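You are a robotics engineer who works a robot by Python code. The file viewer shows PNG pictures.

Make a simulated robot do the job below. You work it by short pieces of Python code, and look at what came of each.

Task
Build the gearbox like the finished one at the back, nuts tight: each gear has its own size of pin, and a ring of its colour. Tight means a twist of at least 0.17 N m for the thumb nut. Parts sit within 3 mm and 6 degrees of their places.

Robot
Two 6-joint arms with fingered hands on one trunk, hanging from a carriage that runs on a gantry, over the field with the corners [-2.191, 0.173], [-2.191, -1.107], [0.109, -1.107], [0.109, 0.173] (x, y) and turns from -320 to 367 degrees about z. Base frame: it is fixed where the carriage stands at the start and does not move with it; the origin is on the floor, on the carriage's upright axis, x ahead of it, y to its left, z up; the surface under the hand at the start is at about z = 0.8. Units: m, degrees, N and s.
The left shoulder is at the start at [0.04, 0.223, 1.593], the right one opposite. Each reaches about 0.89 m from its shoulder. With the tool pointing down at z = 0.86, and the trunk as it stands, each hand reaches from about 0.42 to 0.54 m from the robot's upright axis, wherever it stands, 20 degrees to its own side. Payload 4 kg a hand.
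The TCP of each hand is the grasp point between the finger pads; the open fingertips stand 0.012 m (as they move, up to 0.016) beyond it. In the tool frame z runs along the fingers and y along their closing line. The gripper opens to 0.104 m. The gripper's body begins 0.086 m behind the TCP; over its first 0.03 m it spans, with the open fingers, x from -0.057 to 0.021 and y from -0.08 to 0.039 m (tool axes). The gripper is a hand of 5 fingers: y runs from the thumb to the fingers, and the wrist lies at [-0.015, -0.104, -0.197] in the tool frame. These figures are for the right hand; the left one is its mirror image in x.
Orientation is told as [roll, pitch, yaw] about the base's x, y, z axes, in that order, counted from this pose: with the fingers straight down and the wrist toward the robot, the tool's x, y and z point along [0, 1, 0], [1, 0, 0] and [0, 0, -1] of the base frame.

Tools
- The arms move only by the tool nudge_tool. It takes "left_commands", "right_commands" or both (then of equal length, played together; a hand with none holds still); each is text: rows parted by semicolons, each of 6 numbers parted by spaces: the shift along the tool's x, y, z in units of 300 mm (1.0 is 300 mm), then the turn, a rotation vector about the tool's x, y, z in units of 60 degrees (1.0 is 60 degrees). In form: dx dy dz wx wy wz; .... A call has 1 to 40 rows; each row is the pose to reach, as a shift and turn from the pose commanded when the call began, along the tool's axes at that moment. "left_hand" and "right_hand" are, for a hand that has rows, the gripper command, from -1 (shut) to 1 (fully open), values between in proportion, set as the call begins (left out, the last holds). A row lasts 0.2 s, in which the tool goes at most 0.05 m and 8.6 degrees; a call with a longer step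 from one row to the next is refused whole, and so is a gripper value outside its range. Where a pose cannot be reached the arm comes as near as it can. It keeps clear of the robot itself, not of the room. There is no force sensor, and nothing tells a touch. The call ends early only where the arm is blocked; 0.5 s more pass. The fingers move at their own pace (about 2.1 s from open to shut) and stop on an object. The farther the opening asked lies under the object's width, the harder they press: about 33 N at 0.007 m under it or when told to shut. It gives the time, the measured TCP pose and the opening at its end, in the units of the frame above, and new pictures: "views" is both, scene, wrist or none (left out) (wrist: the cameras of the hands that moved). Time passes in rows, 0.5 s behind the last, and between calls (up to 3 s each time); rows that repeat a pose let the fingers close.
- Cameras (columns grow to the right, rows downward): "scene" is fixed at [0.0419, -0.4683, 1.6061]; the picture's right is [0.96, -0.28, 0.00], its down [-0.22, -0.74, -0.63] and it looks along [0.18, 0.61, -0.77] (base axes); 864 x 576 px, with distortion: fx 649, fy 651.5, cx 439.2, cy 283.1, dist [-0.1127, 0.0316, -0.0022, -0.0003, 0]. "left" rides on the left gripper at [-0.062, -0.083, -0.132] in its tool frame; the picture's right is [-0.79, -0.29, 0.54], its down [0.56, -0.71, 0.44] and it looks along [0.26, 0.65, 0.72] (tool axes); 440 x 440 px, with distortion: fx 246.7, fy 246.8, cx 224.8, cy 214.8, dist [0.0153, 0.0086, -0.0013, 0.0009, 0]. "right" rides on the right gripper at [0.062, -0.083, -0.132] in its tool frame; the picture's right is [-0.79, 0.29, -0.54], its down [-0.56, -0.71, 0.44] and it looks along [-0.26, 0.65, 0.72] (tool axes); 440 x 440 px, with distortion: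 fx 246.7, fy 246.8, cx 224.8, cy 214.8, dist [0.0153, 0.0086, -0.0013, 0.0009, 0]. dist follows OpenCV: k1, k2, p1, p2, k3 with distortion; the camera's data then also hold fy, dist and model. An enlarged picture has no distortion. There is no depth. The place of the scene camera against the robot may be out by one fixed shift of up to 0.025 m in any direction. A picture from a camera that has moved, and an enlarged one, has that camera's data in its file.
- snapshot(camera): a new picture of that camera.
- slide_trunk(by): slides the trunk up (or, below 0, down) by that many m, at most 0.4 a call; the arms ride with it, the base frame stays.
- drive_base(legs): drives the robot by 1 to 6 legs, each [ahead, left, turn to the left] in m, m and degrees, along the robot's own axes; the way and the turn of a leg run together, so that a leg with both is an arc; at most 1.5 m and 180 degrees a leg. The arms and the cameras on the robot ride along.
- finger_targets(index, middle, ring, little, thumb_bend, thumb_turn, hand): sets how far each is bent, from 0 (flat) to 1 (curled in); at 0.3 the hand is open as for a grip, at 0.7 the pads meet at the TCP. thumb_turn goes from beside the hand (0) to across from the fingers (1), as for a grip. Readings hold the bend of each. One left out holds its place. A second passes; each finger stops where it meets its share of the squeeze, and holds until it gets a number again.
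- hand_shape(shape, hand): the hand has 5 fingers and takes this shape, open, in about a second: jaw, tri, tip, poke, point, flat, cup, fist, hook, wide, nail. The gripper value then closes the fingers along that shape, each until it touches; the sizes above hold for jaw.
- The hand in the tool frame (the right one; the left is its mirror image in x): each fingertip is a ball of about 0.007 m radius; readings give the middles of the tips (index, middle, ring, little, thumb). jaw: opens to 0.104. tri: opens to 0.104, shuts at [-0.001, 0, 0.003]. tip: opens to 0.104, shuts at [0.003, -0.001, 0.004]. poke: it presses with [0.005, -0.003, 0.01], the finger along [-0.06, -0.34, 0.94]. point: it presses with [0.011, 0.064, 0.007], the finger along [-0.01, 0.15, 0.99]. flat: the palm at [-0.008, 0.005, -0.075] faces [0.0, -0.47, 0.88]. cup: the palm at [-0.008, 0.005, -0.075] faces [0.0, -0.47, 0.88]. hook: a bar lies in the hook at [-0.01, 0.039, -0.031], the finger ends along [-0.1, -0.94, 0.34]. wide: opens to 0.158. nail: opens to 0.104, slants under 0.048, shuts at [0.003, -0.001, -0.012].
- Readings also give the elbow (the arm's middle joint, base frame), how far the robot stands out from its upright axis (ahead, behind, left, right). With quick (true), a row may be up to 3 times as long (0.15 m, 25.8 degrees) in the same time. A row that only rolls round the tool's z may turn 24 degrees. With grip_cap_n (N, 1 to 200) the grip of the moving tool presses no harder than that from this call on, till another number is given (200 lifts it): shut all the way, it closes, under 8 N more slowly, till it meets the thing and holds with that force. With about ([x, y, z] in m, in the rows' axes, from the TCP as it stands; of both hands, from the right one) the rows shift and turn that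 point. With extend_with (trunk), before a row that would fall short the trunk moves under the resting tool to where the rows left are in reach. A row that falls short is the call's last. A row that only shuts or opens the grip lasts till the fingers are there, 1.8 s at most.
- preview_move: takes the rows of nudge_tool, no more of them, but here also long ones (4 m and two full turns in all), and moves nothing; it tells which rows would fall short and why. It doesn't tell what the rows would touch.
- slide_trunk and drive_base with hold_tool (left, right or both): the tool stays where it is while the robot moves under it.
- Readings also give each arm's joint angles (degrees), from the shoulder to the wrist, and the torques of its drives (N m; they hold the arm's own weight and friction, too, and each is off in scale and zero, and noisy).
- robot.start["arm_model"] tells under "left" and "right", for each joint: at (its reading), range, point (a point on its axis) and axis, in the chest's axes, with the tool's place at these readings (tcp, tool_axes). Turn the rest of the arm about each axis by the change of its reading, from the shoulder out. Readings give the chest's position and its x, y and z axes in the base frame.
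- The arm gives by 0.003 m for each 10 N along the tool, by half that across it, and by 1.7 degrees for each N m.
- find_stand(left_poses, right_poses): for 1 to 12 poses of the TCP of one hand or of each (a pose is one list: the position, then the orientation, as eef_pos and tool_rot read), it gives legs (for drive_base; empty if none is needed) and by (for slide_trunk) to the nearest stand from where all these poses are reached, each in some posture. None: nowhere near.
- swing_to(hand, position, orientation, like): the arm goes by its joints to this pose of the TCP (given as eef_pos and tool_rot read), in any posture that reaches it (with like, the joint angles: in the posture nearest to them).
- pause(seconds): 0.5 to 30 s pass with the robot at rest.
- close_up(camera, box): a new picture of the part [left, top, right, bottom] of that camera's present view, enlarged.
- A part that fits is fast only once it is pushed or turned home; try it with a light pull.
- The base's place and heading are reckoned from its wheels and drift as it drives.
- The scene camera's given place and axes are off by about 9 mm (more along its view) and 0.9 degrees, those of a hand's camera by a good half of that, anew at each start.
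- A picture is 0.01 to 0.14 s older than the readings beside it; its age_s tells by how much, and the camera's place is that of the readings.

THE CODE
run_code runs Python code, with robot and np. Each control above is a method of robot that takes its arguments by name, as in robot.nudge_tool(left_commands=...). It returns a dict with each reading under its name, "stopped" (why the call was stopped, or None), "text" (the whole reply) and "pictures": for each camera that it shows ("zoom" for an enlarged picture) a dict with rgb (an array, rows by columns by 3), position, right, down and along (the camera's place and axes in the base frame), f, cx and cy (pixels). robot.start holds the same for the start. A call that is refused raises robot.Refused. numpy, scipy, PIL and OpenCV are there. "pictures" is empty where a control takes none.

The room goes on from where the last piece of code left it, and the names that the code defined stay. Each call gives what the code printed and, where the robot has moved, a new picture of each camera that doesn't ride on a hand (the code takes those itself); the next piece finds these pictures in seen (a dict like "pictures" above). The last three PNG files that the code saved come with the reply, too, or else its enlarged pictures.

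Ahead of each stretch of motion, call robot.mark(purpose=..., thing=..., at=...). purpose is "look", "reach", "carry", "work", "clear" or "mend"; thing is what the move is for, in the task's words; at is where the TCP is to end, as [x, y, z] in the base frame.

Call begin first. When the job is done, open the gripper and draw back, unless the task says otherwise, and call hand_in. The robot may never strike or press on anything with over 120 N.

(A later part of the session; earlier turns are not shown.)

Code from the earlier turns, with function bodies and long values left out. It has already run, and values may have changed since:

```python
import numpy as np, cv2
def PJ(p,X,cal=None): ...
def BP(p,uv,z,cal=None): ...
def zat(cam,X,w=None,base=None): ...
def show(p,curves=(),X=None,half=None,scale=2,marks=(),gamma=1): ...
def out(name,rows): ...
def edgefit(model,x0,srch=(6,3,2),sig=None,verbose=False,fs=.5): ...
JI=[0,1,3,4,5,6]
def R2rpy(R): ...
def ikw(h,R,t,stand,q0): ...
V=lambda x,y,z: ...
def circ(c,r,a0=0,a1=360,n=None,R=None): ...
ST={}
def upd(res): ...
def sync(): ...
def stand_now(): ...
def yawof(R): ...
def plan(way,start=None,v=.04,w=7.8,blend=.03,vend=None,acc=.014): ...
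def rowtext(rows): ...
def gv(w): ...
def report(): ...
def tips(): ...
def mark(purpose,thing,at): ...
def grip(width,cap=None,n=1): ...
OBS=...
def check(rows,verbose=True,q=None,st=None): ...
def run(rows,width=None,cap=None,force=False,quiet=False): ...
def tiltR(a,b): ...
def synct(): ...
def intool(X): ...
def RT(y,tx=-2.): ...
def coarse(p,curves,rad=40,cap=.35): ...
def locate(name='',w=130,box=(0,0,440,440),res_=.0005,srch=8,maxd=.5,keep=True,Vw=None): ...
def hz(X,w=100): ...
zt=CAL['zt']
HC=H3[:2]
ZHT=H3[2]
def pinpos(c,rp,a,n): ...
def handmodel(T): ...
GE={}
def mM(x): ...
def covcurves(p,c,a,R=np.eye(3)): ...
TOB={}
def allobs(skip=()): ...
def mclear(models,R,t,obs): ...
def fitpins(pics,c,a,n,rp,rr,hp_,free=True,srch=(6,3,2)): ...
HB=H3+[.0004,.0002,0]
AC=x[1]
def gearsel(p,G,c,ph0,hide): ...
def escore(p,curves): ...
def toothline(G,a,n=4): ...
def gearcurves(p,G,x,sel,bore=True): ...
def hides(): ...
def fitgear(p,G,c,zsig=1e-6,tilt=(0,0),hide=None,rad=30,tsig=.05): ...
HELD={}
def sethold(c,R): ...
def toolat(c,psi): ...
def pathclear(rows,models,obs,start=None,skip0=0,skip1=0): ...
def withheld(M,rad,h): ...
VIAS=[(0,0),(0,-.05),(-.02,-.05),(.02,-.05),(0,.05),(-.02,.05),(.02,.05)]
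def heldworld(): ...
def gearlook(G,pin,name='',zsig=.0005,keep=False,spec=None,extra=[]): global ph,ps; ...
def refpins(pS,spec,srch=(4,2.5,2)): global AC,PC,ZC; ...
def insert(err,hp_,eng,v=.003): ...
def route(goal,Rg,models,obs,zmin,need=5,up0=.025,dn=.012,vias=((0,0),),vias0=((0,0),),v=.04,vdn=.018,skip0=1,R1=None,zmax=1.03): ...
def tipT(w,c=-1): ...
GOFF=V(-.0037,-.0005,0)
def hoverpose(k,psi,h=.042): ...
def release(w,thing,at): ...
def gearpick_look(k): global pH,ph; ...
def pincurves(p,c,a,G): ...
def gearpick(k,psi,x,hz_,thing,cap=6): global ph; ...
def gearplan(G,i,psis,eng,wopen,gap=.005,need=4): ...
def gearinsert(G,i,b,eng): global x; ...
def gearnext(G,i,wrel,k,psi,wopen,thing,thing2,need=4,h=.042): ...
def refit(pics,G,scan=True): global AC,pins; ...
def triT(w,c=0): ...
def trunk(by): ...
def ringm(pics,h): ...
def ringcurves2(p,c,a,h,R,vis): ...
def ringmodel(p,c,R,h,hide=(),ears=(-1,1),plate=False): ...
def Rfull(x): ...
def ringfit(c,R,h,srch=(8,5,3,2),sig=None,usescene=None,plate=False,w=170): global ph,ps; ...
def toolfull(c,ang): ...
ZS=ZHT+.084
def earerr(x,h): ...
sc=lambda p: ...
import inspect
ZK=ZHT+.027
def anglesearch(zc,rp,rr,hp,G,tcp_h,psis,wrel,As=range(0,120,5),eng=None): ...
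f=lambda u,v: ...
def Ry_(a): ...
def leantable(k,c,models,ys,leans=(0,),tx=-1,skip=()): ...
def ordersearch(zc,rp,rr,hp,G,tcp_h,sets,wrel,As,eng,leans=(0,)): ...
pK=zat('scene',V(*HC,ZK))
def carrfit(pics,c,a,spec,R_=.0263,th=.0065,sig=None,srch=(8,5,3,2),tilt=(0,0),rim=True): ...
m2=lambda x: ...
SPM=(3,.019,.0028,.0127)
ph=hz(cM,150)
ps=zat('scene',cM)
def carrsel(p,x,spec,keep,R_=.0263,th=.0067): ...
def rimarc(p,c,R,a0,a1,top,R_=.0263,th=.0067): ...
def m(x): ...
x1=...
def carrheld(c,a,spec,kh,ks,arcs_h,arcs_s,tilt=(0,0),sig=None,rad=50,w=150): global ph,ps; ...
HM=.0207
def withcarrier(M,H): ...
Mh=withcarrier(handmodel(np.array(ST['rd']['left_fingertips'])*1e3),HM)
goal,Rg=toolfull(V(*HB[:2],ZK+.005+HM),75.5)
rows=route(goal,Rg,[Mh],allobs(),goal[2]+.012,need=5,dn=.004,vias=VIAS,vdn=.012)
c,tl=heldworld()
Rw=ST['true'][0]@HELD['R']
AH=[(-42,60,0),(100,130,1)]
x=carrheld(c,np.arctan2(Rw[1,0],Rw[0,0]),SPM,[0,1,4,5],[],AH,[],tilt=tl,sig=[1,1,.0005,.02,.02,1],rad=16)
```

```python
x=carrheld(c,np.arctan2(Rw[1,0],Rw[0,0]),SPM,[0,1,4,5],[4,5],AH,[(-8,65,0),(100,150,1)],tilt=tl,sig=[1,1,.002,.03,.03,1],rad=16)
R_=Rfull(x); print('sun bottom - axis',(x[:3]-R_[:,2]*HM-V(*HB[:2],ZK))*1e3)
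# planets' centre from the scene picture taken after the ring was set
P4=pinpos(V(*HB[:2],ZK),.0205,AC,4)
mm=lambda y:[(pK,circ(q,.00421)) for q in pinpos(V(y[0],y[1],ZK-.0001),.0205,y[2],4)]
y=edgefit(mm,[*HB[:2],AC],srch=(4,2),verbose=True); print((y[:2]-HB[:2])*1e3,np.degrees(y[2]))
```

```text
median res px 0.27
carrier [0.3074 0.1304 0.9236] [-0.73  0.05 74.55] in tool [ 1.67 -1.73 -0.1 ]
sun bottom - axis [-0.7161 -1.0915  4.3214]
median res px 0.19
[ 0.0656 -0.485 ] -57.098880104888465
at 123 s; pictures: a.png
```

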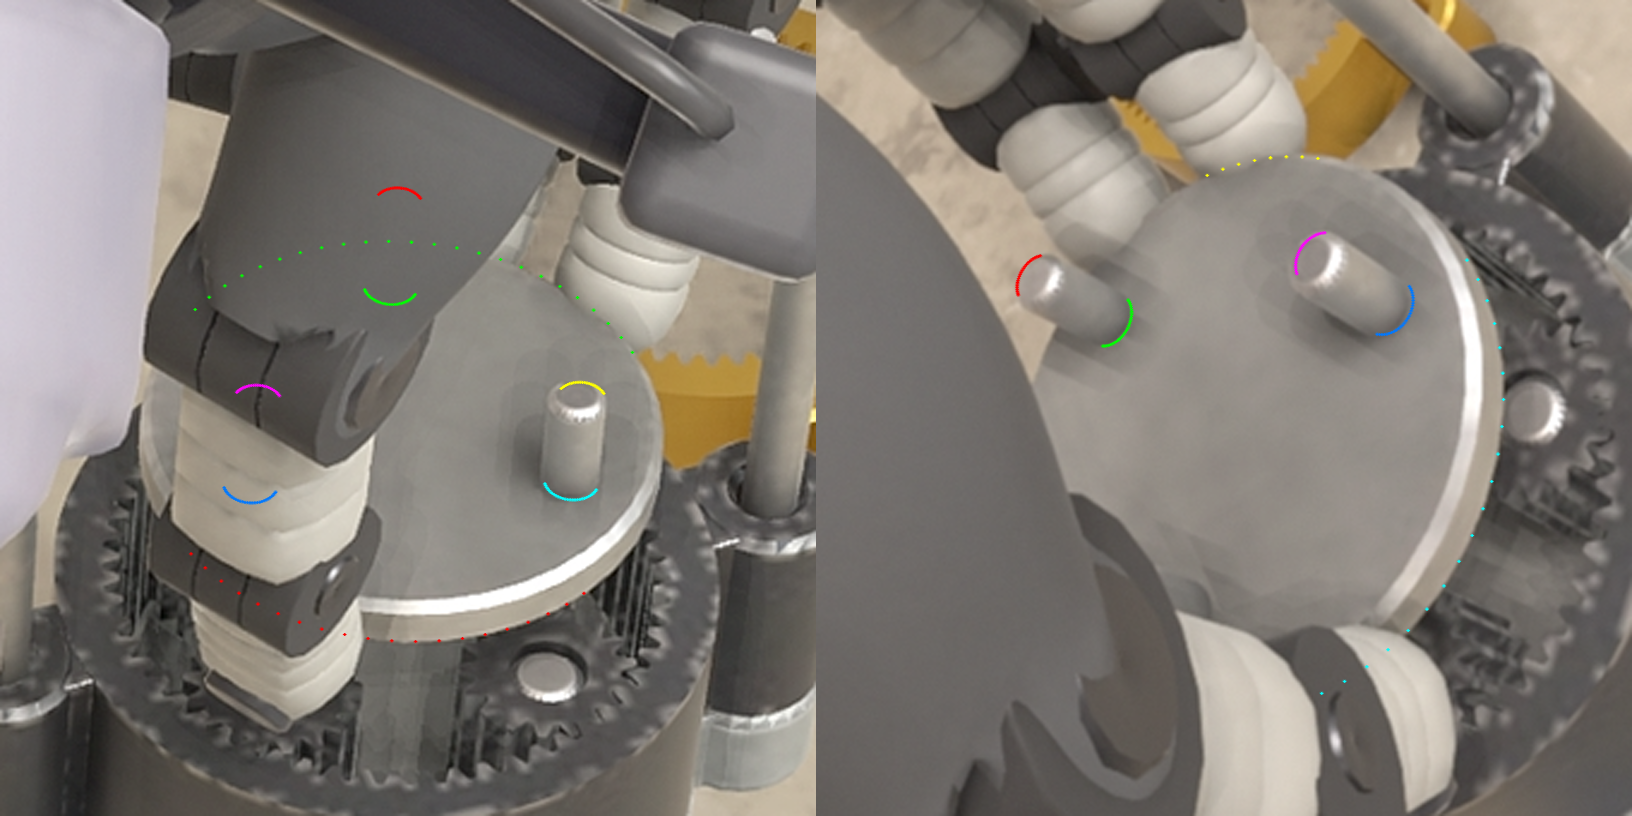

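```python
sethold(x[:3],Rfull(x)); synct(); R,t=ST['cmd']; d=V(.0006,.0008,0)
g=V(t[0],t[1],ZK+.0125)+d
run(plan([(t+d-[0,0,.0025],R,.003),(g,R,.003)],blend=.001)); tips()
locate('',keep=False); c,tl=heldworld(); Rw=ST['true'][0]@HELD['R']; print(c,np.degrees(tl))
x=carrheld(c,np.arctan2(Rw[1,0],Rw[0,0]),SPM,[0,1,4,5],[4,5],AH,[(-8,65,0),(100,150,1)],tilt=tl,sig=[1,1,.002,.03,.03,1],rad=16)
R_=Rfull(x); print('sun bottom - axis',(x[:3]-R_[:,2]*HM-V(*HB[:2],ZK))*1e3)
```

```text
rows 5 margin 23 sv 0.112 err 0.0000 maxdq 1 elbow zmin 1.18 ymax 0.09 [-29.   0. 104. -37. -59.  74.] clear (0.049, 'wrist-studA')
t=124.3 tcp [0.3117 0.1313 0.9098] rpy [-0.7  -0.8  44.48] meas-cmd mm [ 1.2  0.  -1.3] deg [-0.07 -0.1   0.04] w 0.0453
tips [[-8.2, 29.2, 4.5], [9.9, 28.4, 4.7], [26.1, -4.2, -64.6], [42.8, -6.9, -69.7], [-0.1, -32.8, 3.2]] bend [0.53, 0.53, 1.0, 1.0, 0.53, 1.0]
locate  854 med 0.038 sd 0.02 tcp [0.3104 0.1313 0.9112] [-0.62 -0.77 44.41] true-read [ 0.32 -0.    0.45] true-cmd [0.   0.03 0.09] [-0.03 -0.03 -0.03]
[0.308  0.1313 0.9112] [-0.7558  0.0265]
median res px 0.23
carrier [0.3084 0.1313 0.9108] [-0.46 -0.19 75.36] in tool [ 1.48 -1.46  0.35]
sun bottom - axis [ 0.3097 -0.1133 -8.4952]
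at 124 s; pictures: scene, a.png
```

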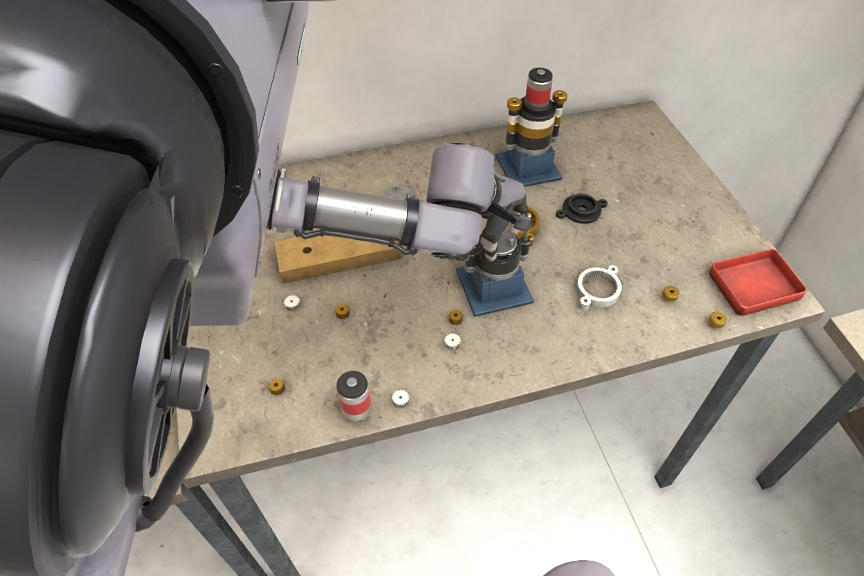

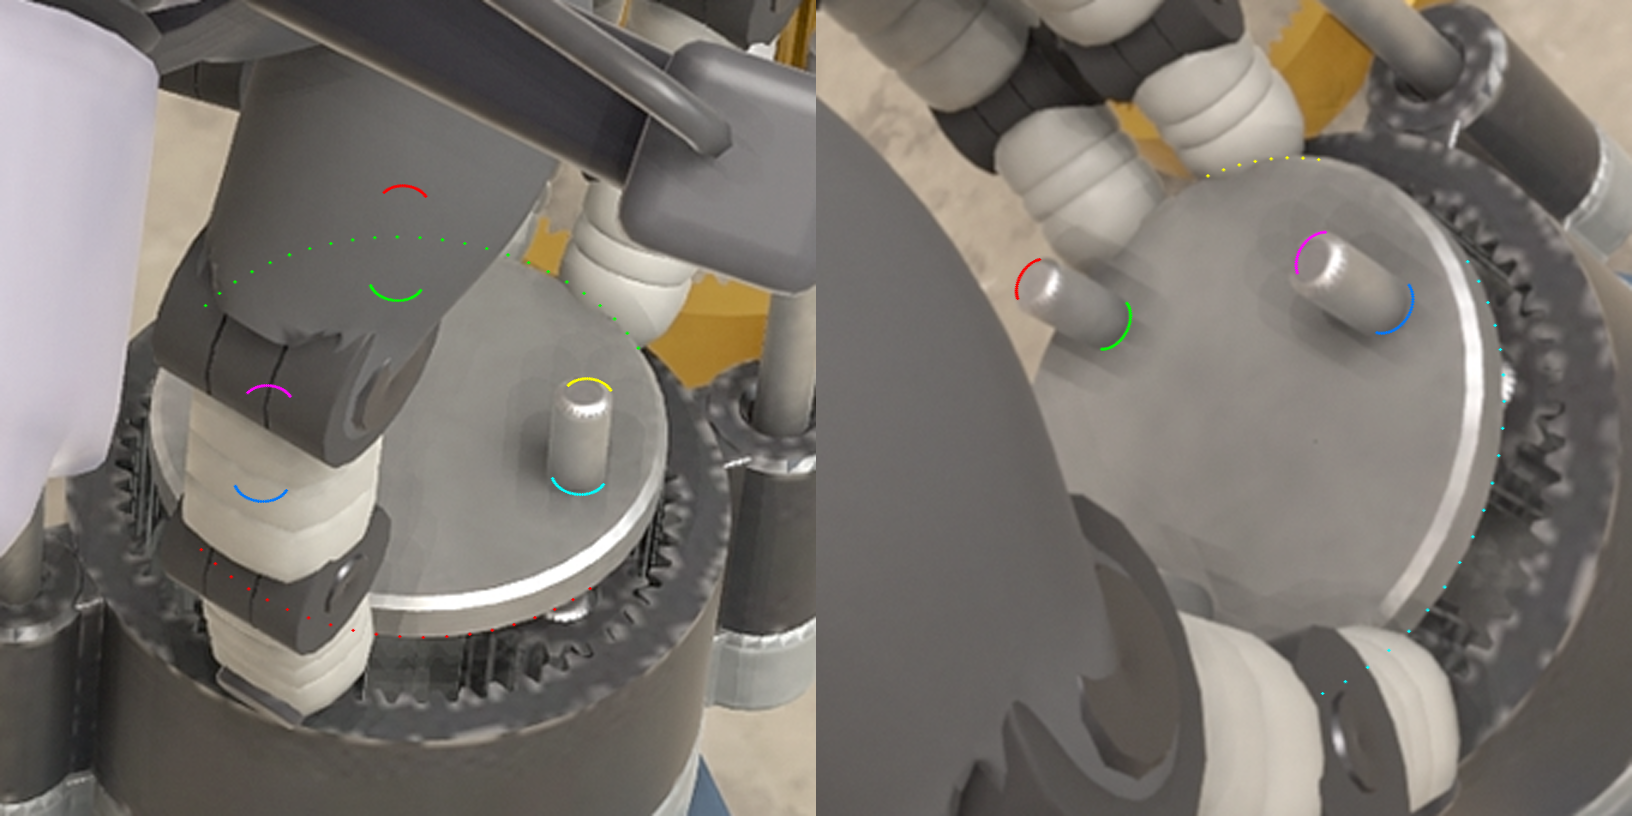

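```python
synct(); R,t=ST['cmd']; print(mclear([handmodel(triT(60,-1.5))],R,t,{k:OBS[k] for k in ('studA','studB')}))
release(.058,'carrier with the medium pins',t+[0,0,.06])
locate('',keep=False)
x=carrheld(V(*HB[:2],ZK+.0068),x[5],SPM,[0,1,4,5],[4,5],AH,[(-8,65,0),(100,150,1)],sig=[1,1,.002,.03,.03,1],rad=30)
print((x[:3]-V(*HB[:2],ZK))*1e3)
```

```text
(8, 'studB')
rows 1 margin 23 sv 0.112 err 0.0000 maxdq 0 elbow zmin 1.18 ymax 0.09 [-29.   0. 104. -37. -59.  74.] clear (0.049, 'wrist-studA')
t=125.8 tcp [0.3111 0.1314 0.9113] rpy [-0.7  -0.8  44.48] meas-cmd mm [0.6 0.1 0.1] deg [-0.04 -0.08  0.06] w 0.0578
tips [[-9.3, 36.0, 4.7], [9.6, 36.3, 4.3], [26.7, -6.6, -56.3], [41.9, -10.0, -61.7], [0.7, -37.0, 2.3]] bend [0.48, 0.47, 0.95, 0.96, 0.48, 0.99]
locate  843 med 0.039 sd 0.02 tcp [0.3105 0.1313 0.9111] [-0.6  -0.76 44.41] true-read [-0.3   0.95  0.35] true-cmd [ 0.04 -0.01 -0.04] [ 0.    0.02 -0.  ]
median res px 0.29
carrier [0.3078 0.1307 0.9048] [ 0.72  0.08 74.65] in tool [ 1.49 -2.4   6.26]
[-0.299  -0.5859  6.2394]
at 126 s; pictures: scene, a.png
```

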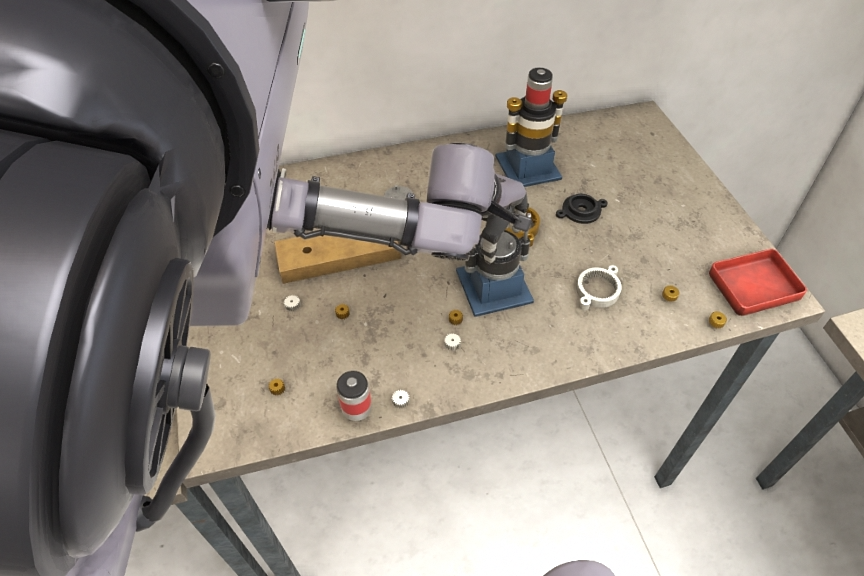

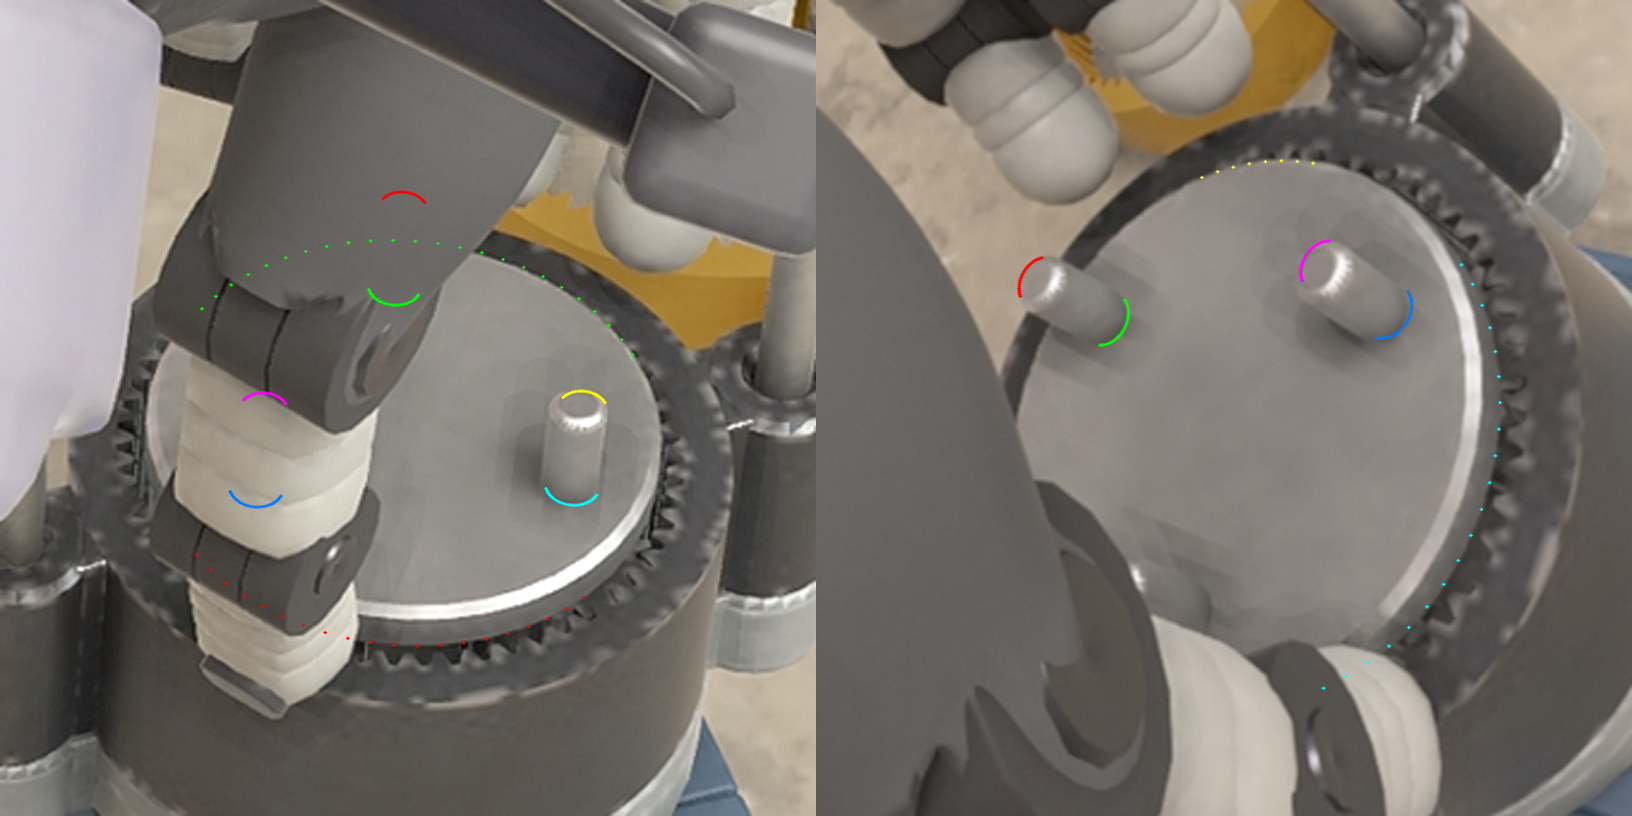

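```python
ZC=ZK+.0064; AC=x[5]; SP=SPM; FULL=[]; HB0=HB.copy(); HB=V(x[0]+.0001,x[1]+.0002,ZHT)
pins=pinpos(V(*HB[:2],ZC),SP[1],AC,3); OBS['disc']=(HC,.0265,ZC)
for i,q in enumerate(pins): OBS['pin%d'%i]=(q[:2],SP[2],ZC+SP[3])
synct(); R,t=ST['cmd']; top=V(t[0]-.012,t[1]-.006,ZS+.028)
rows=plan([(V(t[0],t[1],t[2]+.04),R,.025),(top,RT(62,-1),.03)],blend=.015)
Mo=handmodel(triT(60,-1)); print(pathclear(rows,[Mo],{k:OBS[k] for k in ('studA','studB')}), mclear([handmodel(tipT(104))],*rows[-1],OBS))
mark('clear','carrier with the medium pins',top); run(rows)
goal,Rg=hoverpose('g2',118); mark('reach','gold gear',goal)
upd(robot.hand_shape(shape='tip',hand='left')); tips()
rows=route(goal,Rg,[handmodel(tipT(34)),handmodel(tipT(70))],allobs(),top[2]-.012,need=8,vias0=((0,0),(0,0)),up0=0)
for r in rows: print(r[1],round(yawof(r[0])),mclear([handmodel(tipT(34)),handmodel(tipT(104))],*r,allobs()))
```

```text
(9, 'studB', 0) (41, 'studB')
rows 6 margin 16 sv 0.113 err 0.0000 maxdq 5 elbow zmin 1.18 ymax 0.09 [-26.  -7. 116. -43. -79.  77.] clear (0.058, 'wrist-studA')
t=127.5 tcp [0.2989 0.1254 0.9835] rpy [-0.1  -0.7  62.48] meas-cmd mm [ 0.4  0.1 -0.1] deg [-0.31  0.05  0.48] w 0.0578
tips [[-11.3, 56.9, 3.1], [10.1, -2.4, -44.6], [27.0, -7.2, -55.3], [41.9, -10.0, -61.7], [-0.2, -59.4, 2.0]] bend [0.32, 0.92, 0.95, 0.96, 0.33, 0.98]
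route z 0.984 ((0, 0), (0, 0)) clear (11, 'studA', 6) rows 12
[0.2961 0.1239 0.9836] 64 (33, 'studA')
[0.2905 0.1208 0.9836] 69 (34, 'studA')
[0.2818 0.1158 0.9836] 76 (29, 'studA')
[0.2723 0.1105 0.9836] 83 (21, 'studA')
[0.2628 0.1051 0.9836] 91 (18, 'studA')
[0.2533 0.0998 0.9808] 99 (16, 'studA')
[0.2441 0.0946 0.9616] 105 (12, 'studA')
[0.2373 0.0908 0.9317] 110 (20, 'studA')
[0.232  0.0877 0.9026] 113 (22, 'studA')
[0.2268 0.0848 0.874 ] 117 (28, 'studA')
[0.2248 0.0837 0.8524] 118 (29, 'g2')
[0.2248 0.0837 0.8436] 118 (21, 'g2')
at 128 s; pictures: scene
```

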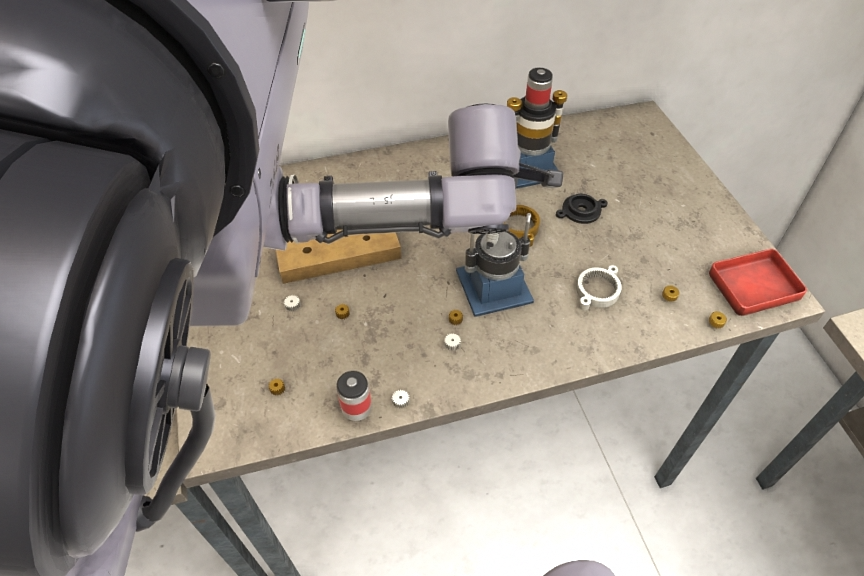

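```python
locate('',keep=False); pw1=hz(V(*HB[:2],ZC+.005),110); pH=zat('scene',V(*HC,ZC+.01))
def fitcarrier(pics,keeps=None,sig=(1,1,1,.02,.02,1)):
    global ZC,AC,HB,pins
    m=lambda x:[(p,q) for i,p in enumerate(pics) for q in carrsel(p,x,SP,keeps[i] if keeps else range(7))]
    x=edgefit(m,[*HB[:2],ZC,0,0,AC],srch=(5,3,2),sig=list(sig),verbose=True); print('centre-HC',(x[:2]-HC)*1e3,'z-ZHT',(x[2]-ZHT)*1e3,np.degrees(x[3:])); return x,m(x)
x,cv=fitcarrier([pw1,pH])
out('b.png',[[show(pH,[q for p,q in cv if p is pH],V(*HC,ZC+.01),170,2.4),show(pw1,[q for p,q in cv if p is pw1],scale=1.8)]])
run(rows,width=.032); tips()
xg=gearpick_look('g2')
```

```text
locate  749 med 0.030 sd 0.04 tcp [0.2978 0.1254 0.9835] [ 0.03 -0.78 62.36] true-read [-1.19 -1.17 -0.34] true-cmd [-0.67  0.17 -0.11] [-0.18  0.13  0.36]
median res px 0.30
centre-HC [-0.2002 -0.2568] z-ZHT 33.33314220878514 [ 0.2671 -0.0625 73.734 ]
rows 12 margin 8 sv 0.118 err 0.0000 maxdq 8 elbow zmin 1.16 ymax 0.05 [-16. -11.  82. -38. -95. 138.] clear (0.066, 'wrist-studA')
t=137.0 tcp [0.2816 0.1154 0.9834] rpy [-0.3  -0.7  76.28] meas-cmd mm [ 56.8  31.7 139.8] deg [ -0.27  -0.34 -41.73] w 0.0376
tips [[-7.5, 24.2, 3.6], [10.3, -3.1, -47.3], [27.0, -7.2, -55.3], [41.9, -10.0, -61.7], [0.5, -26.3, 3.1]] bend [0.56, 0.93, 0.95, 0.96, 0.53, 1.0]
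locate  823 med 0.039 sd 0.03 tcp [0.2798 0.1159 0.9836] [-0.19 -0.8  76.24] true-read [-0.56  0.88  0.38] true-cmd [ 54.99  32.23 140.  ] [ -0.18  -0.22 -41.76]
median res px 0.19
g2 moved mm [-0.03  0.03 -0.  ] [0.3 0.1]
at 137 s; pictures: scene, b.png, a.png
```

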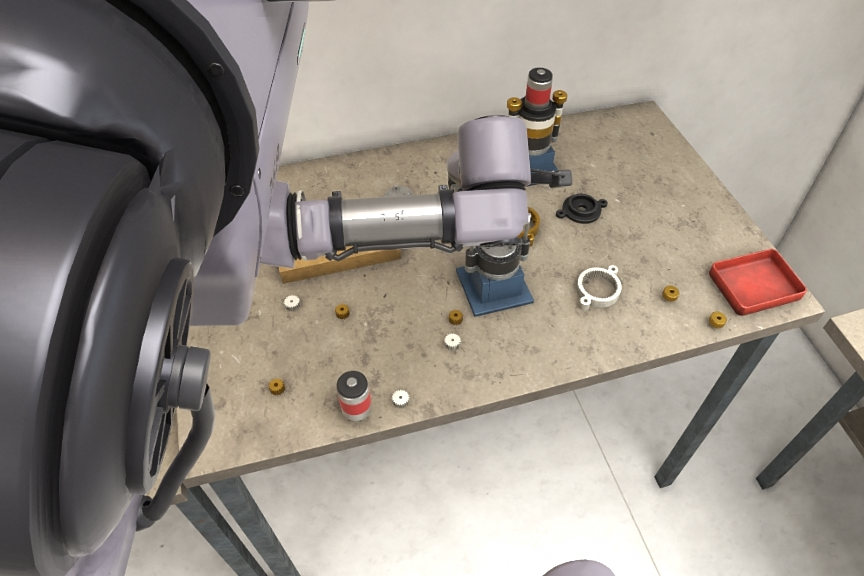

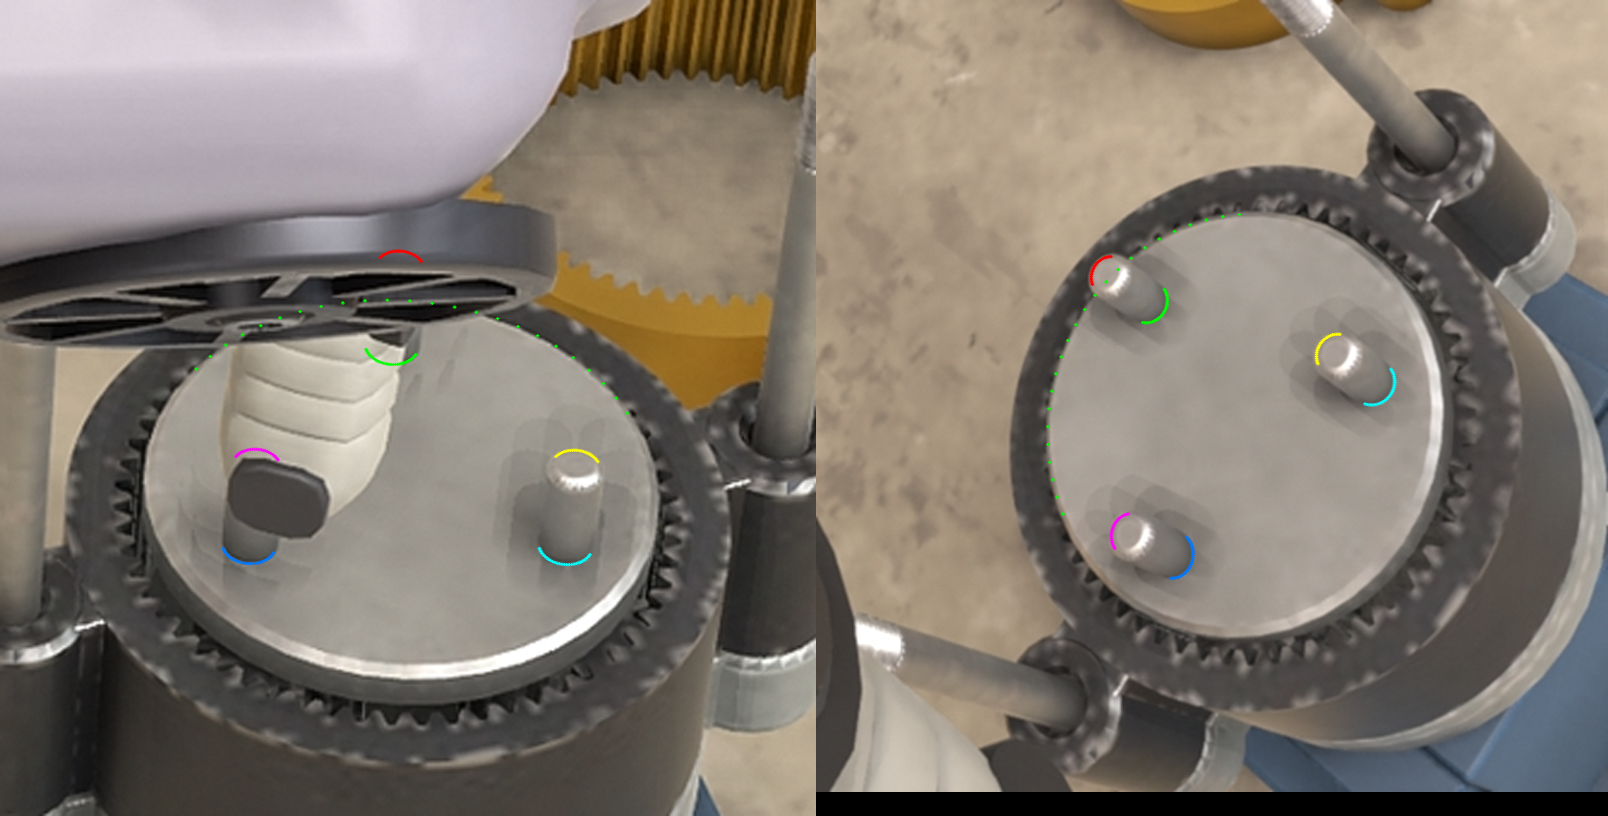

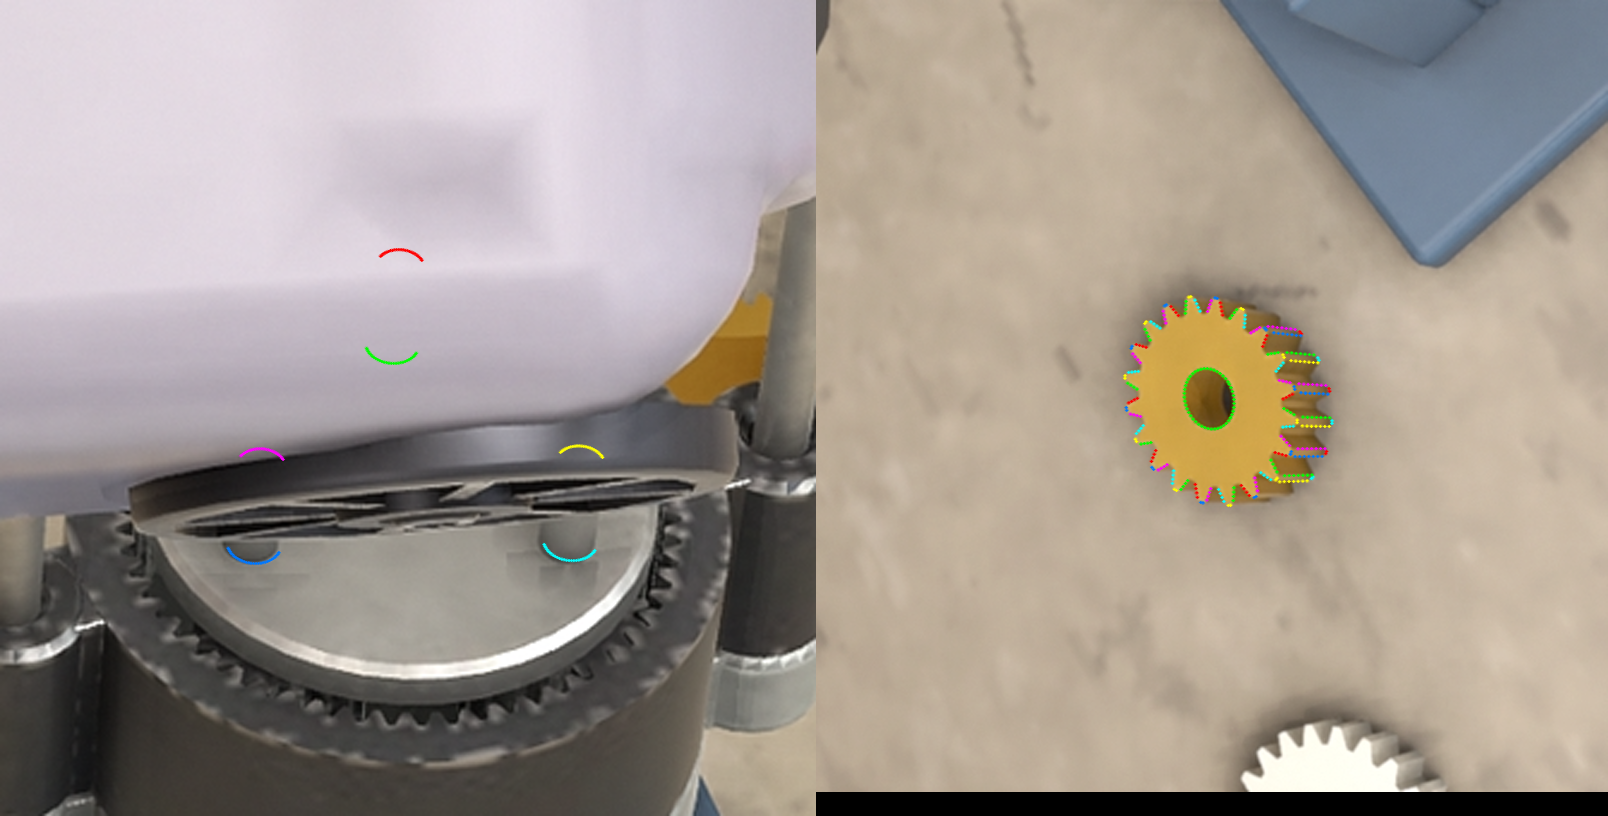

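```python
print(ST['rd']['text'])
print(JI, [ (j.get('range'),j.get('at')) for j in robot.start['arm_model']['left']['joints']] if 'joints' in robot.start['arm_model']['left'] else robot.start['arm_model']['left'])
```

```text
time: 137.0
left_eef_pos: [0.2818, 0.1147, 0.9834]
left_tool_rot: [-0.3, -0.7, 76.3]
left_gripper_width: 0.0376
left_shape: tip
left_bend: [0.56, 0.93, 0.95, 0.96, 0.53, 1.0]
left_fingertips: [[-0.0075, 0.0242, 0.0036], [0.0103, -0.0031, -0.0473], [0.027, -0.0072, -0.0553], [0.0419, -0.01, -0.0617], [0.0005, -0.0263, 0.0031]]
left_joint angles: [-24.4, -10.8, 0.0, 113.9, -47.6, -86.6, 87.6]
left_joint torques: [1.42, -0.19, -0.42, 5.88, -1.58, 0.0, -0.13]
left_elbow: [-0.0734, 0.0247, 1.1765]
left hand out of reach, approached as far as the arm can: row 4 (row 4: the arm would meet the robot's body; short by 0.01 m and 7.0 degrees)
right_eef_pos: [0.2056, -0.5262, 0.9015]
right_tool_rot: [-25.9, 5.1, -32.6]
right_gripper_width: 0.1035
right_shape: jaw
right_bend: [0.3, 0.3, 0.3, 0.3, 0.3, 0.98]
right_fingertips: [[0.0113, 0.0589, 0.0029], [-0.0098, 0.0592, 0.0037], [-0.0305, 0.0587, 0.0007], [-0.0554, 0.0546, -0.0183], [-0.0004, -0.0594, 0.0016]]
right_joint angles: [-18.0, 7.9, 0.0, 107.6, 153.5, 67.5, -161.9]
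right_joint torques: [3.0, 2.09, 0.47, 5.07, -0.08, -0.52, -0.02]
right_elbow: [-0.1447, -0.4032, 1.163]
left joints allow a turn about the tool's z of: [220.0, -40.0]
trunk travel left (down, up): [-0.669, 0.131]
robot x, y, heading: [-0.0417, -0.1451, -13.8]
stands out: [0.41, 0.132, 0.382, 0.374]
chest position: [-0.0397, -0.1483, 1.4957]
chest axes: [[0.9698, -0.2438, 0.0], [0.2438, 0.9698, 0.0], [0.0, 0.0001, 1.0]]
[0, 1, 3, 4, 5, 6] {'at': [-19.68, 44.21, 0.0, 121.69, 26.32, -59.72, 25.09], 'range': [[-66.0, 170.0], [-23.0, 147.0], [0.0, 0.0], [2.0, 144.0], [-164.0, 164.0], [-115.0, 115.0], [-172.0, 172.0]], 'point': [[0.04, 0.1523, 0.0], [0.04, 0.223, 0.0], [0.0151, 0.295, -0.0697], [-0.0145, 0.4629, -0.2424], [0.0859, 0.4447, -0.2585], [0.302, 0.4244, -0.2282], [0.3351, 0.4244, -0.2721]], 'axis': [[0.0, -1.0, 0.0], [0.9416, 0.0, -0.3367], [0.0, 0.0, 0.0], [-0.2348, -0.7168, -0.6566], [-0.928, 0.3663, -0.0681], [-0.3387, -0.9056, -0.2555], [-0.602, -0.0001, 0.7985]], 'slides': [False, False, False, False, False, False, False], 'tcp': [0.4065, 0.4095, -0.4254], 'tool_axes': [[0.0002, 1.0, 0.0002], [1.0, -0.0002, 0.0002], [0.0002, 0.0002, -1.0]]}
at 137 s; pictures: none, as the robot has not moved
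```

```python
synct()
def prev(rows):
    r=robot.preview_move(left_commands=rowtext(rows)); return r['text']
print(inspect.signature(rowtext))
for psi in (90,100,110,118):
    goal,Rg=hoverpose('g2',psi); t=ST['cmd'][1]
    rr=plan([(V(goal[0],goal[1],t[2]),RT(70,-1),.04),(goal,Rg,.03)],blend=.03)
    print(psi,len(rr),prev(rr))
```

```text
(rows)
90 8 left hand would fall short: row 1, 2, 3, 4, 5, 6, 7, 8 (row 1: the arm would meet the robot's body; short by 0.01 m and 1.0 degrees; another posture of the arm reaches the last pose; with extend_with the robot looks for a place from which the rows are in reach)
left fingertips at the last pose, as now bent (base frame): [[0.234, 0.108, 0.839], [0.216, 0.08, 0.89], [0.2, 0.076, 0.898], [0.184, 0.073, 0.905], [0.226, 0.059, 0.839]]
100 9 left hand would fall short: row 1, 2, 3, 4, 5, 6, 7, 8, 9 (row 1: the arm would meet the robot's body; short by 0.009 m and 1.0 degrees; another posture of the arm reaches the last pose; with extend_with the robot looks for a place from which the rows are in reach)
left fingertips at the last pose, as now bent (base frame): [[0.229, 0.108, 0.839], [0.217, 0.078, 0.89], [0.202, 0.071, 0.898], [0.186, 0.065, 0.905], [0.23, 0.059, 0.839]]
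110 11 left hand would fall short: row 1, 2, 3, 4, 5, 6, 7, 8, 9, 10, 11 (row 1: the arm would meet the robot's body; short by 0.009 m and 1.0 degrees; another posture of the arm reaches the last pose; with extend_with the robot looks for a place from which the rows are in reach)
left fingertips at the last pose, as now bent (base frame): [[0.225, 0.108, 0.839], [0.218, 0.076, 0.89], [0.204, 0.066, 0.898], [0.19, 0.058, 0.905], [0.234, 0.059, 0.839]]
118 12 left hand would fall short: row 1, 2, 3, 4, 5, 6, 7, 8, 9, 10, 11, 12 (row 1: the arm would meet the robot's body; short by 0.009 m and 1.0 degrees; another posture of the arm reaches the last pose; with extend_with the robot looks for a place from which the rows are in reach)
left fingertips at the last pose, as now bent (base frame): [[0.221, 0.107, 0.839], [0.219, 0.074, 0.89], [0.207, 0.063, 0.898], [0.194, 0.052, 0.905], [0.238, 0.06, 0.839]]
at 137 s; pictures: scene
```

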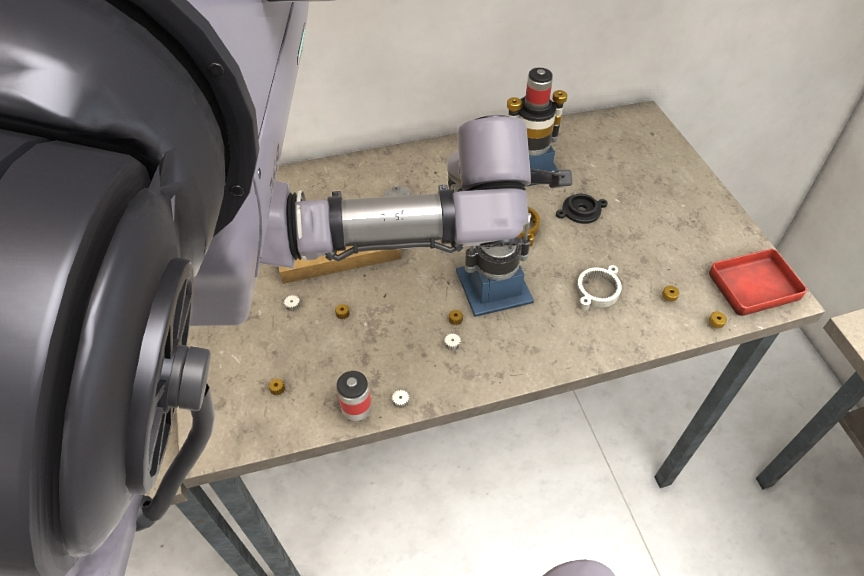

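```python
import re
def short(rows):
    tx=prev(rows); m_=re.search(r'fall short: row ([\d, ]+)',tx); return [int(i) for i in m_.group(1).split(',')] if m_ else []
q0=np.array(ST['rd']['left_joint angles'])[JI]; print(q0)
safe=(RT(55,-1),V(.29,.15,.98)); c=GE['g2']['c']
for ly in (0,12):
  for z in (.012,.06,.12,.18):
    s='ly%d z%.3f '%(ly,z)
    for psi in (90,100,110,120,130,140):
        R=RT(psi,-1)@Ry_(ly); t=V(c[0],c[1],zt+z)-R@GOFF
        q=ikw('left',R,t,stand_now(),[-16,-11,82,-38,-95,138])[0]
        f=short([safe,(R,t+[0,.08,0]),(R,t)])
        s+=' %d:%s(%d,%.1f,%d)'%(psi,'ok' if not f else f,q[0],q[1],q[2])
    print(s)
```

```text
[-24.4 -10.8 113.9 -47.6 -86.6  87.6]
ly0 z0.012  90:[3](-21,-11.7,77) 100:ok(-18,-11.5,76) 110:ok(-15,-10.8,75) 120:ok(-13,-9.9,74) 130:ok(-10,-8.6,73) 140:ok(-8,-7.0,73)
ly0 z0.060  90:[3](-24,-13.9,89) 100:[3](-21,-13.5,88) 110:[3](-18,-12.7,87) 120:ok(-16,-11.4,86) 130:ok(-13,-9.9,85) 140:ok(-12,-8.0,85)
ly0 z0.120  90:[3](-27,-17.3,102) 100:[3](-24,-16.5,101) 110:[3](-21,-15.3,100) 120:[3](-18,-13.7,99) 130:[3](-16,-11.8,98) 140:[2, 3](-14,-9.6,98)
ly0 z0.180  90:[3](-28,-21.5,113) 100:[3](-25,-20.2,112) 110:[3](-21,-18.4,110) 120:[3](-18,-16.3,109) 130:[2, 3](-16,-13.9,108) 140:[2, 3](-13,-11.6,108)
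ly12 z0.012  90:ok(-15,-10.4,74) 100:ok(-12,-9.4,73) 110:ok(-10,-8.0,72) 120:ok(-8,-6.4,72) 130:ok(-7,-4.6,72) 140:ok(-6,-2.5,72)
ly12 z0.060  90:[3](-18,-12.1,86) 100:ok(-15,-10.8,85) 110:ok(-13,-9.3,84) 120:ok(-11,-7.4,84) 130:ok(-10,-5.3,84) 140:ok(-9,-2.9,85)
ly12 z0.120  90:[3](-20,-14.6,99) 100:[3](-18,-13.0,98) 110:ok(-15,-11.0,97) 120:[2, 3](-13,-8.8,97) 130:[2, 3](-12,-6.4,97) 140:[2, 3](-10,-3.6,98)
ly12 z0.180  90:[3](-21,-17.6,110) 100:[3](-18,-15.3,108) 110:[2, 3](-15,-12.9,108) 120:[2, 3](-13,-10.5,107) 130:[2, 3](-11,-8.0,108) 140:[2, 3](-10,-5.1,111)
at 137 s; pictures: scene
```

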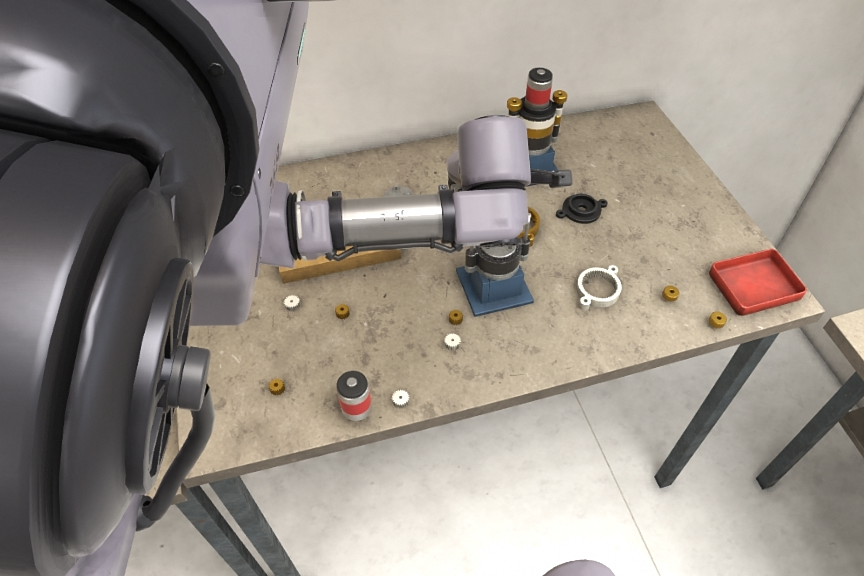

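```python
x,cv=fitcarrier([pw1,pH if False else pw1],sig=(1,1,.0002,.005,.005,1))
xc,_=fitcarrier([pw1,ps],keeps=[range(7),[4,5]],sig=(1,1,.0005,.005,.005,1))
ZC=xc[2]; AC=xc[5]; HB=V(xc[0],xc[1],ZHT); pins=pinpos(V(*HB[:2],ZC),SP[1],AC,3)
for i,q in enumerate(pins): OBS['pin%d'%i]=(q[:2],SP[2],ZC+SP[3])
_check0=check
def check(rows,verbose=True,q=None,st=None):
    w=_check0(rows,verbose,q,st); q=np.array(ST['rd']['left_joint angles'])[JI] if q is None else q; st=st or stand_now(); j2=99
    for R,t in rows: q=ikw('left',R,t,st,q)[0]; j2=min(j2,q[1])
    if verbose: print('   shoulder min %.1f'%j2)
    w[0]=min(w[0],j2+11.3); return w
def run(rows,width=None,cap=None,force=False,quiet=False):
    w=check(rows,not quiet)
    if not force: assert w[2]<1e-3 and w[3]<30 and w[6]>0,'path not reachable/clear'
    for i in range(0,len(rows),40):
        if len(rows)>1:
            tx=prev(rows[i:i+40]); assert 'fall short' not in tx,tx
        kw={}
        if width is not None and i==0: kw['left_hand']=gv(width)
        if cap is not None: kw['grip_cap_n']=cap
        res=upd(robot.nudge_tool(left_commands=rowtext(rows[i:i+40]),**kw)); ST['cmd']=rows[i:i+40][-1]
        if res['stopped'] or 'out of reach' in res['text']: print(res['text']); sync(); raise RuntimeError('stopped')
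    if not quiet: report()
    return res
LEAN=[0]
def RL(psi,ly=None,tx=-1): return RT(psi,tx)@Ry_(LEAN[0] if ly is None else ly)
def hoverpose(k,psi,h=.042): c=GE[k]['c']; R=RL(psi); return V(c[0],c[1],zt+h)-R@GOFF,R
LEAN[0]=8; goal,Rg=hoverpose('g2',120); t=ST['cmd'][1]; Mo=handmodel(tipT(38))
rows=plan([(V(.245,.150,.982),RL(88,4),.04),(V(.205,.135,.935),RL(106,8),.04),(V(.212,.098,.875),Rg,.03),(goal+[0,0,.012],Rg,.02),(goal,Rg,.015)],blend=.025)
check(rows); print(pathclear(rows,[Mo],allobs())); print(prev(rows)[:200])
for r in rows: print(r[1],round(yawof(r[0])),mclear([Mo],*r,allobs()))
```

```text
median res px 0.31
centre-HC [-0.2313 -0.5638] z-ZHT 33.993991389486 [-0.0795 -0.7163 73.5593]
median res px 0.38
centre-HC [-0.2632 -0.1198] z-ZHT 33.10433455034612 [ 0.3026 -0.09   73.7746]
rows 11 margin 8 sv 0.120 err 0.0000 maxdq 7 elbow zmin 1.16 ymax 0.06 [ -12.   -8.   81.  -30. -102.  135.] clear (0.054, 'wrist-studA')
   shoulder min -10.1
(20, 'earA', 10)
every row is in reach
left fingertips at the last pose, as now bent (base frame): [[0.22, 0.107, 0.839], [0.225, 0.077, 0.891], [0.214, 0.066, 0.901], [0.203, 0.056, 0.91], [0.238, 0.06, 0.84]]
[0.2751 0.1205 0.9834] 78 (26, 'studA')
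[0.264  0.1314 0.9829] 82 (25, 'studA')
[0.2471 0.1451 0.9798] 88 (21, 'studA')
[0.2307 0.1446 0.9652] 94 (24, 'studA')
[0.2153 0.1389 0.9471] 101 (35, 'studA')
[0.2072 0.1294 0.9266] 108 (41, 'studA')
[0.2086 0.1158 0.9039] 113 (35, 'studA')
[0.2119 0.102  0.8818] 118 (24, 'studA')
[0.2186 0.0906 0.8653] 120 (22, 'studA')
[0.2247 0.0837 0.8519] 120 (21, 'studA')
[0.2248 0.0836 0.8441] 120 (20, 'earA')
at 137 s; pictures: scene
```

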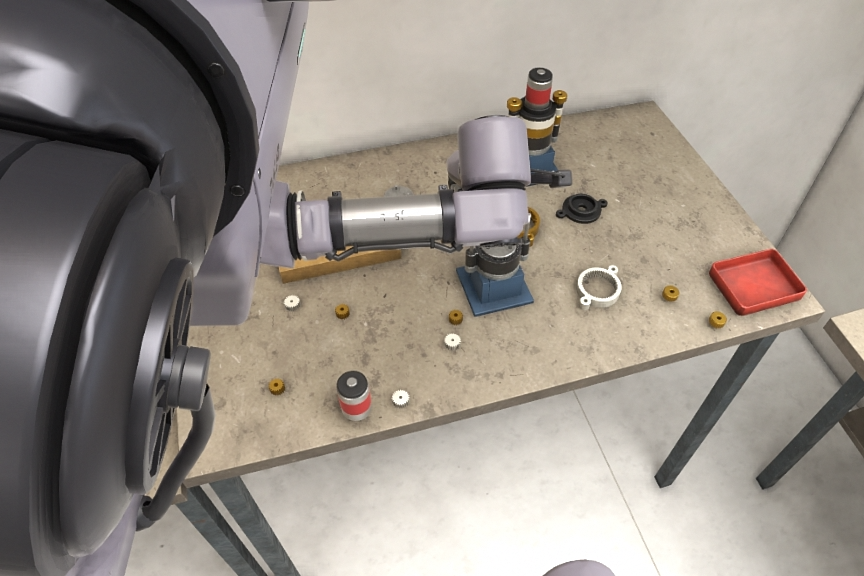

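```python
def RL(psi,ly=None):
    ly=LEAN[0] if ly is None else ly; return RT(psi,-1.3-.21*ly)@Ry_(ly)
T_=np.array(tipT(22))/1e3; print((RL(120)@T_[0])[2],(RL(120)@T_[4])[2],(RL(120,0)@T_[0])[2],(RL(120,0)@T_[4])[2])
goal,Rg=hoverpose('g2',120)
rows=plan([(V(.245,.150,.982),RL(88,4),.04),(V(.205,.135,.935),RL(106,8),.04),(V(.212,.098,.875),Rg,.03),(goal+[0,0,.012],Rg,.02),(goal,Rg,.015)],blend=.025)
mark('reach','gold gear',goal); run(rows,width=.032); tips()
xg=gearpick_look('g2')
```

```text
-0.003956423822728384 -0.003928553177764882 -0.003424680911475361 -0.00341894349906455
rows 11 margin 8 sv 0.121 err 0.0000 maxdq 7 elbow zmin 1.16 ymax 0.05 [ -11.   -9.   79.  -31. -103.  135.] clear (0.056, 'cam-studB')
   shoulder min -10.2
t=139.7 tcp [0.2261 0.0836 0.8436] rpy [  8.    -3.   120.18] meas-cmd mm [ 1.3  0.  -0.6] deg [0.02 0.01 0.18] w 0.0322
tips [[-7.1, 21.8, 4.4], [10.3, -3.1, -47.3], [27.0, -7.2, -55.3], [41.9, -10.0, -61.7], [0.3, -23.7, 2.4]] bend [0.58, 0.93, 0.95, 0.96, 0.58, 1.0]
locate  260 med 0.035 sd 0.04 tcp [0.2245 0.0831 0.8445] [  8.19  -3.19 120.  ] true-read [-0.91 -0.21  0.57] true-cmd [-0.37 -0.5   0.38] [0.09 0.27 0.01]
median res px 0.18
g2 moved mm [ 0.04  0.03 -0.  ] [-0.  -0.4]
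at 140 s; pictures: scene, a.png
```

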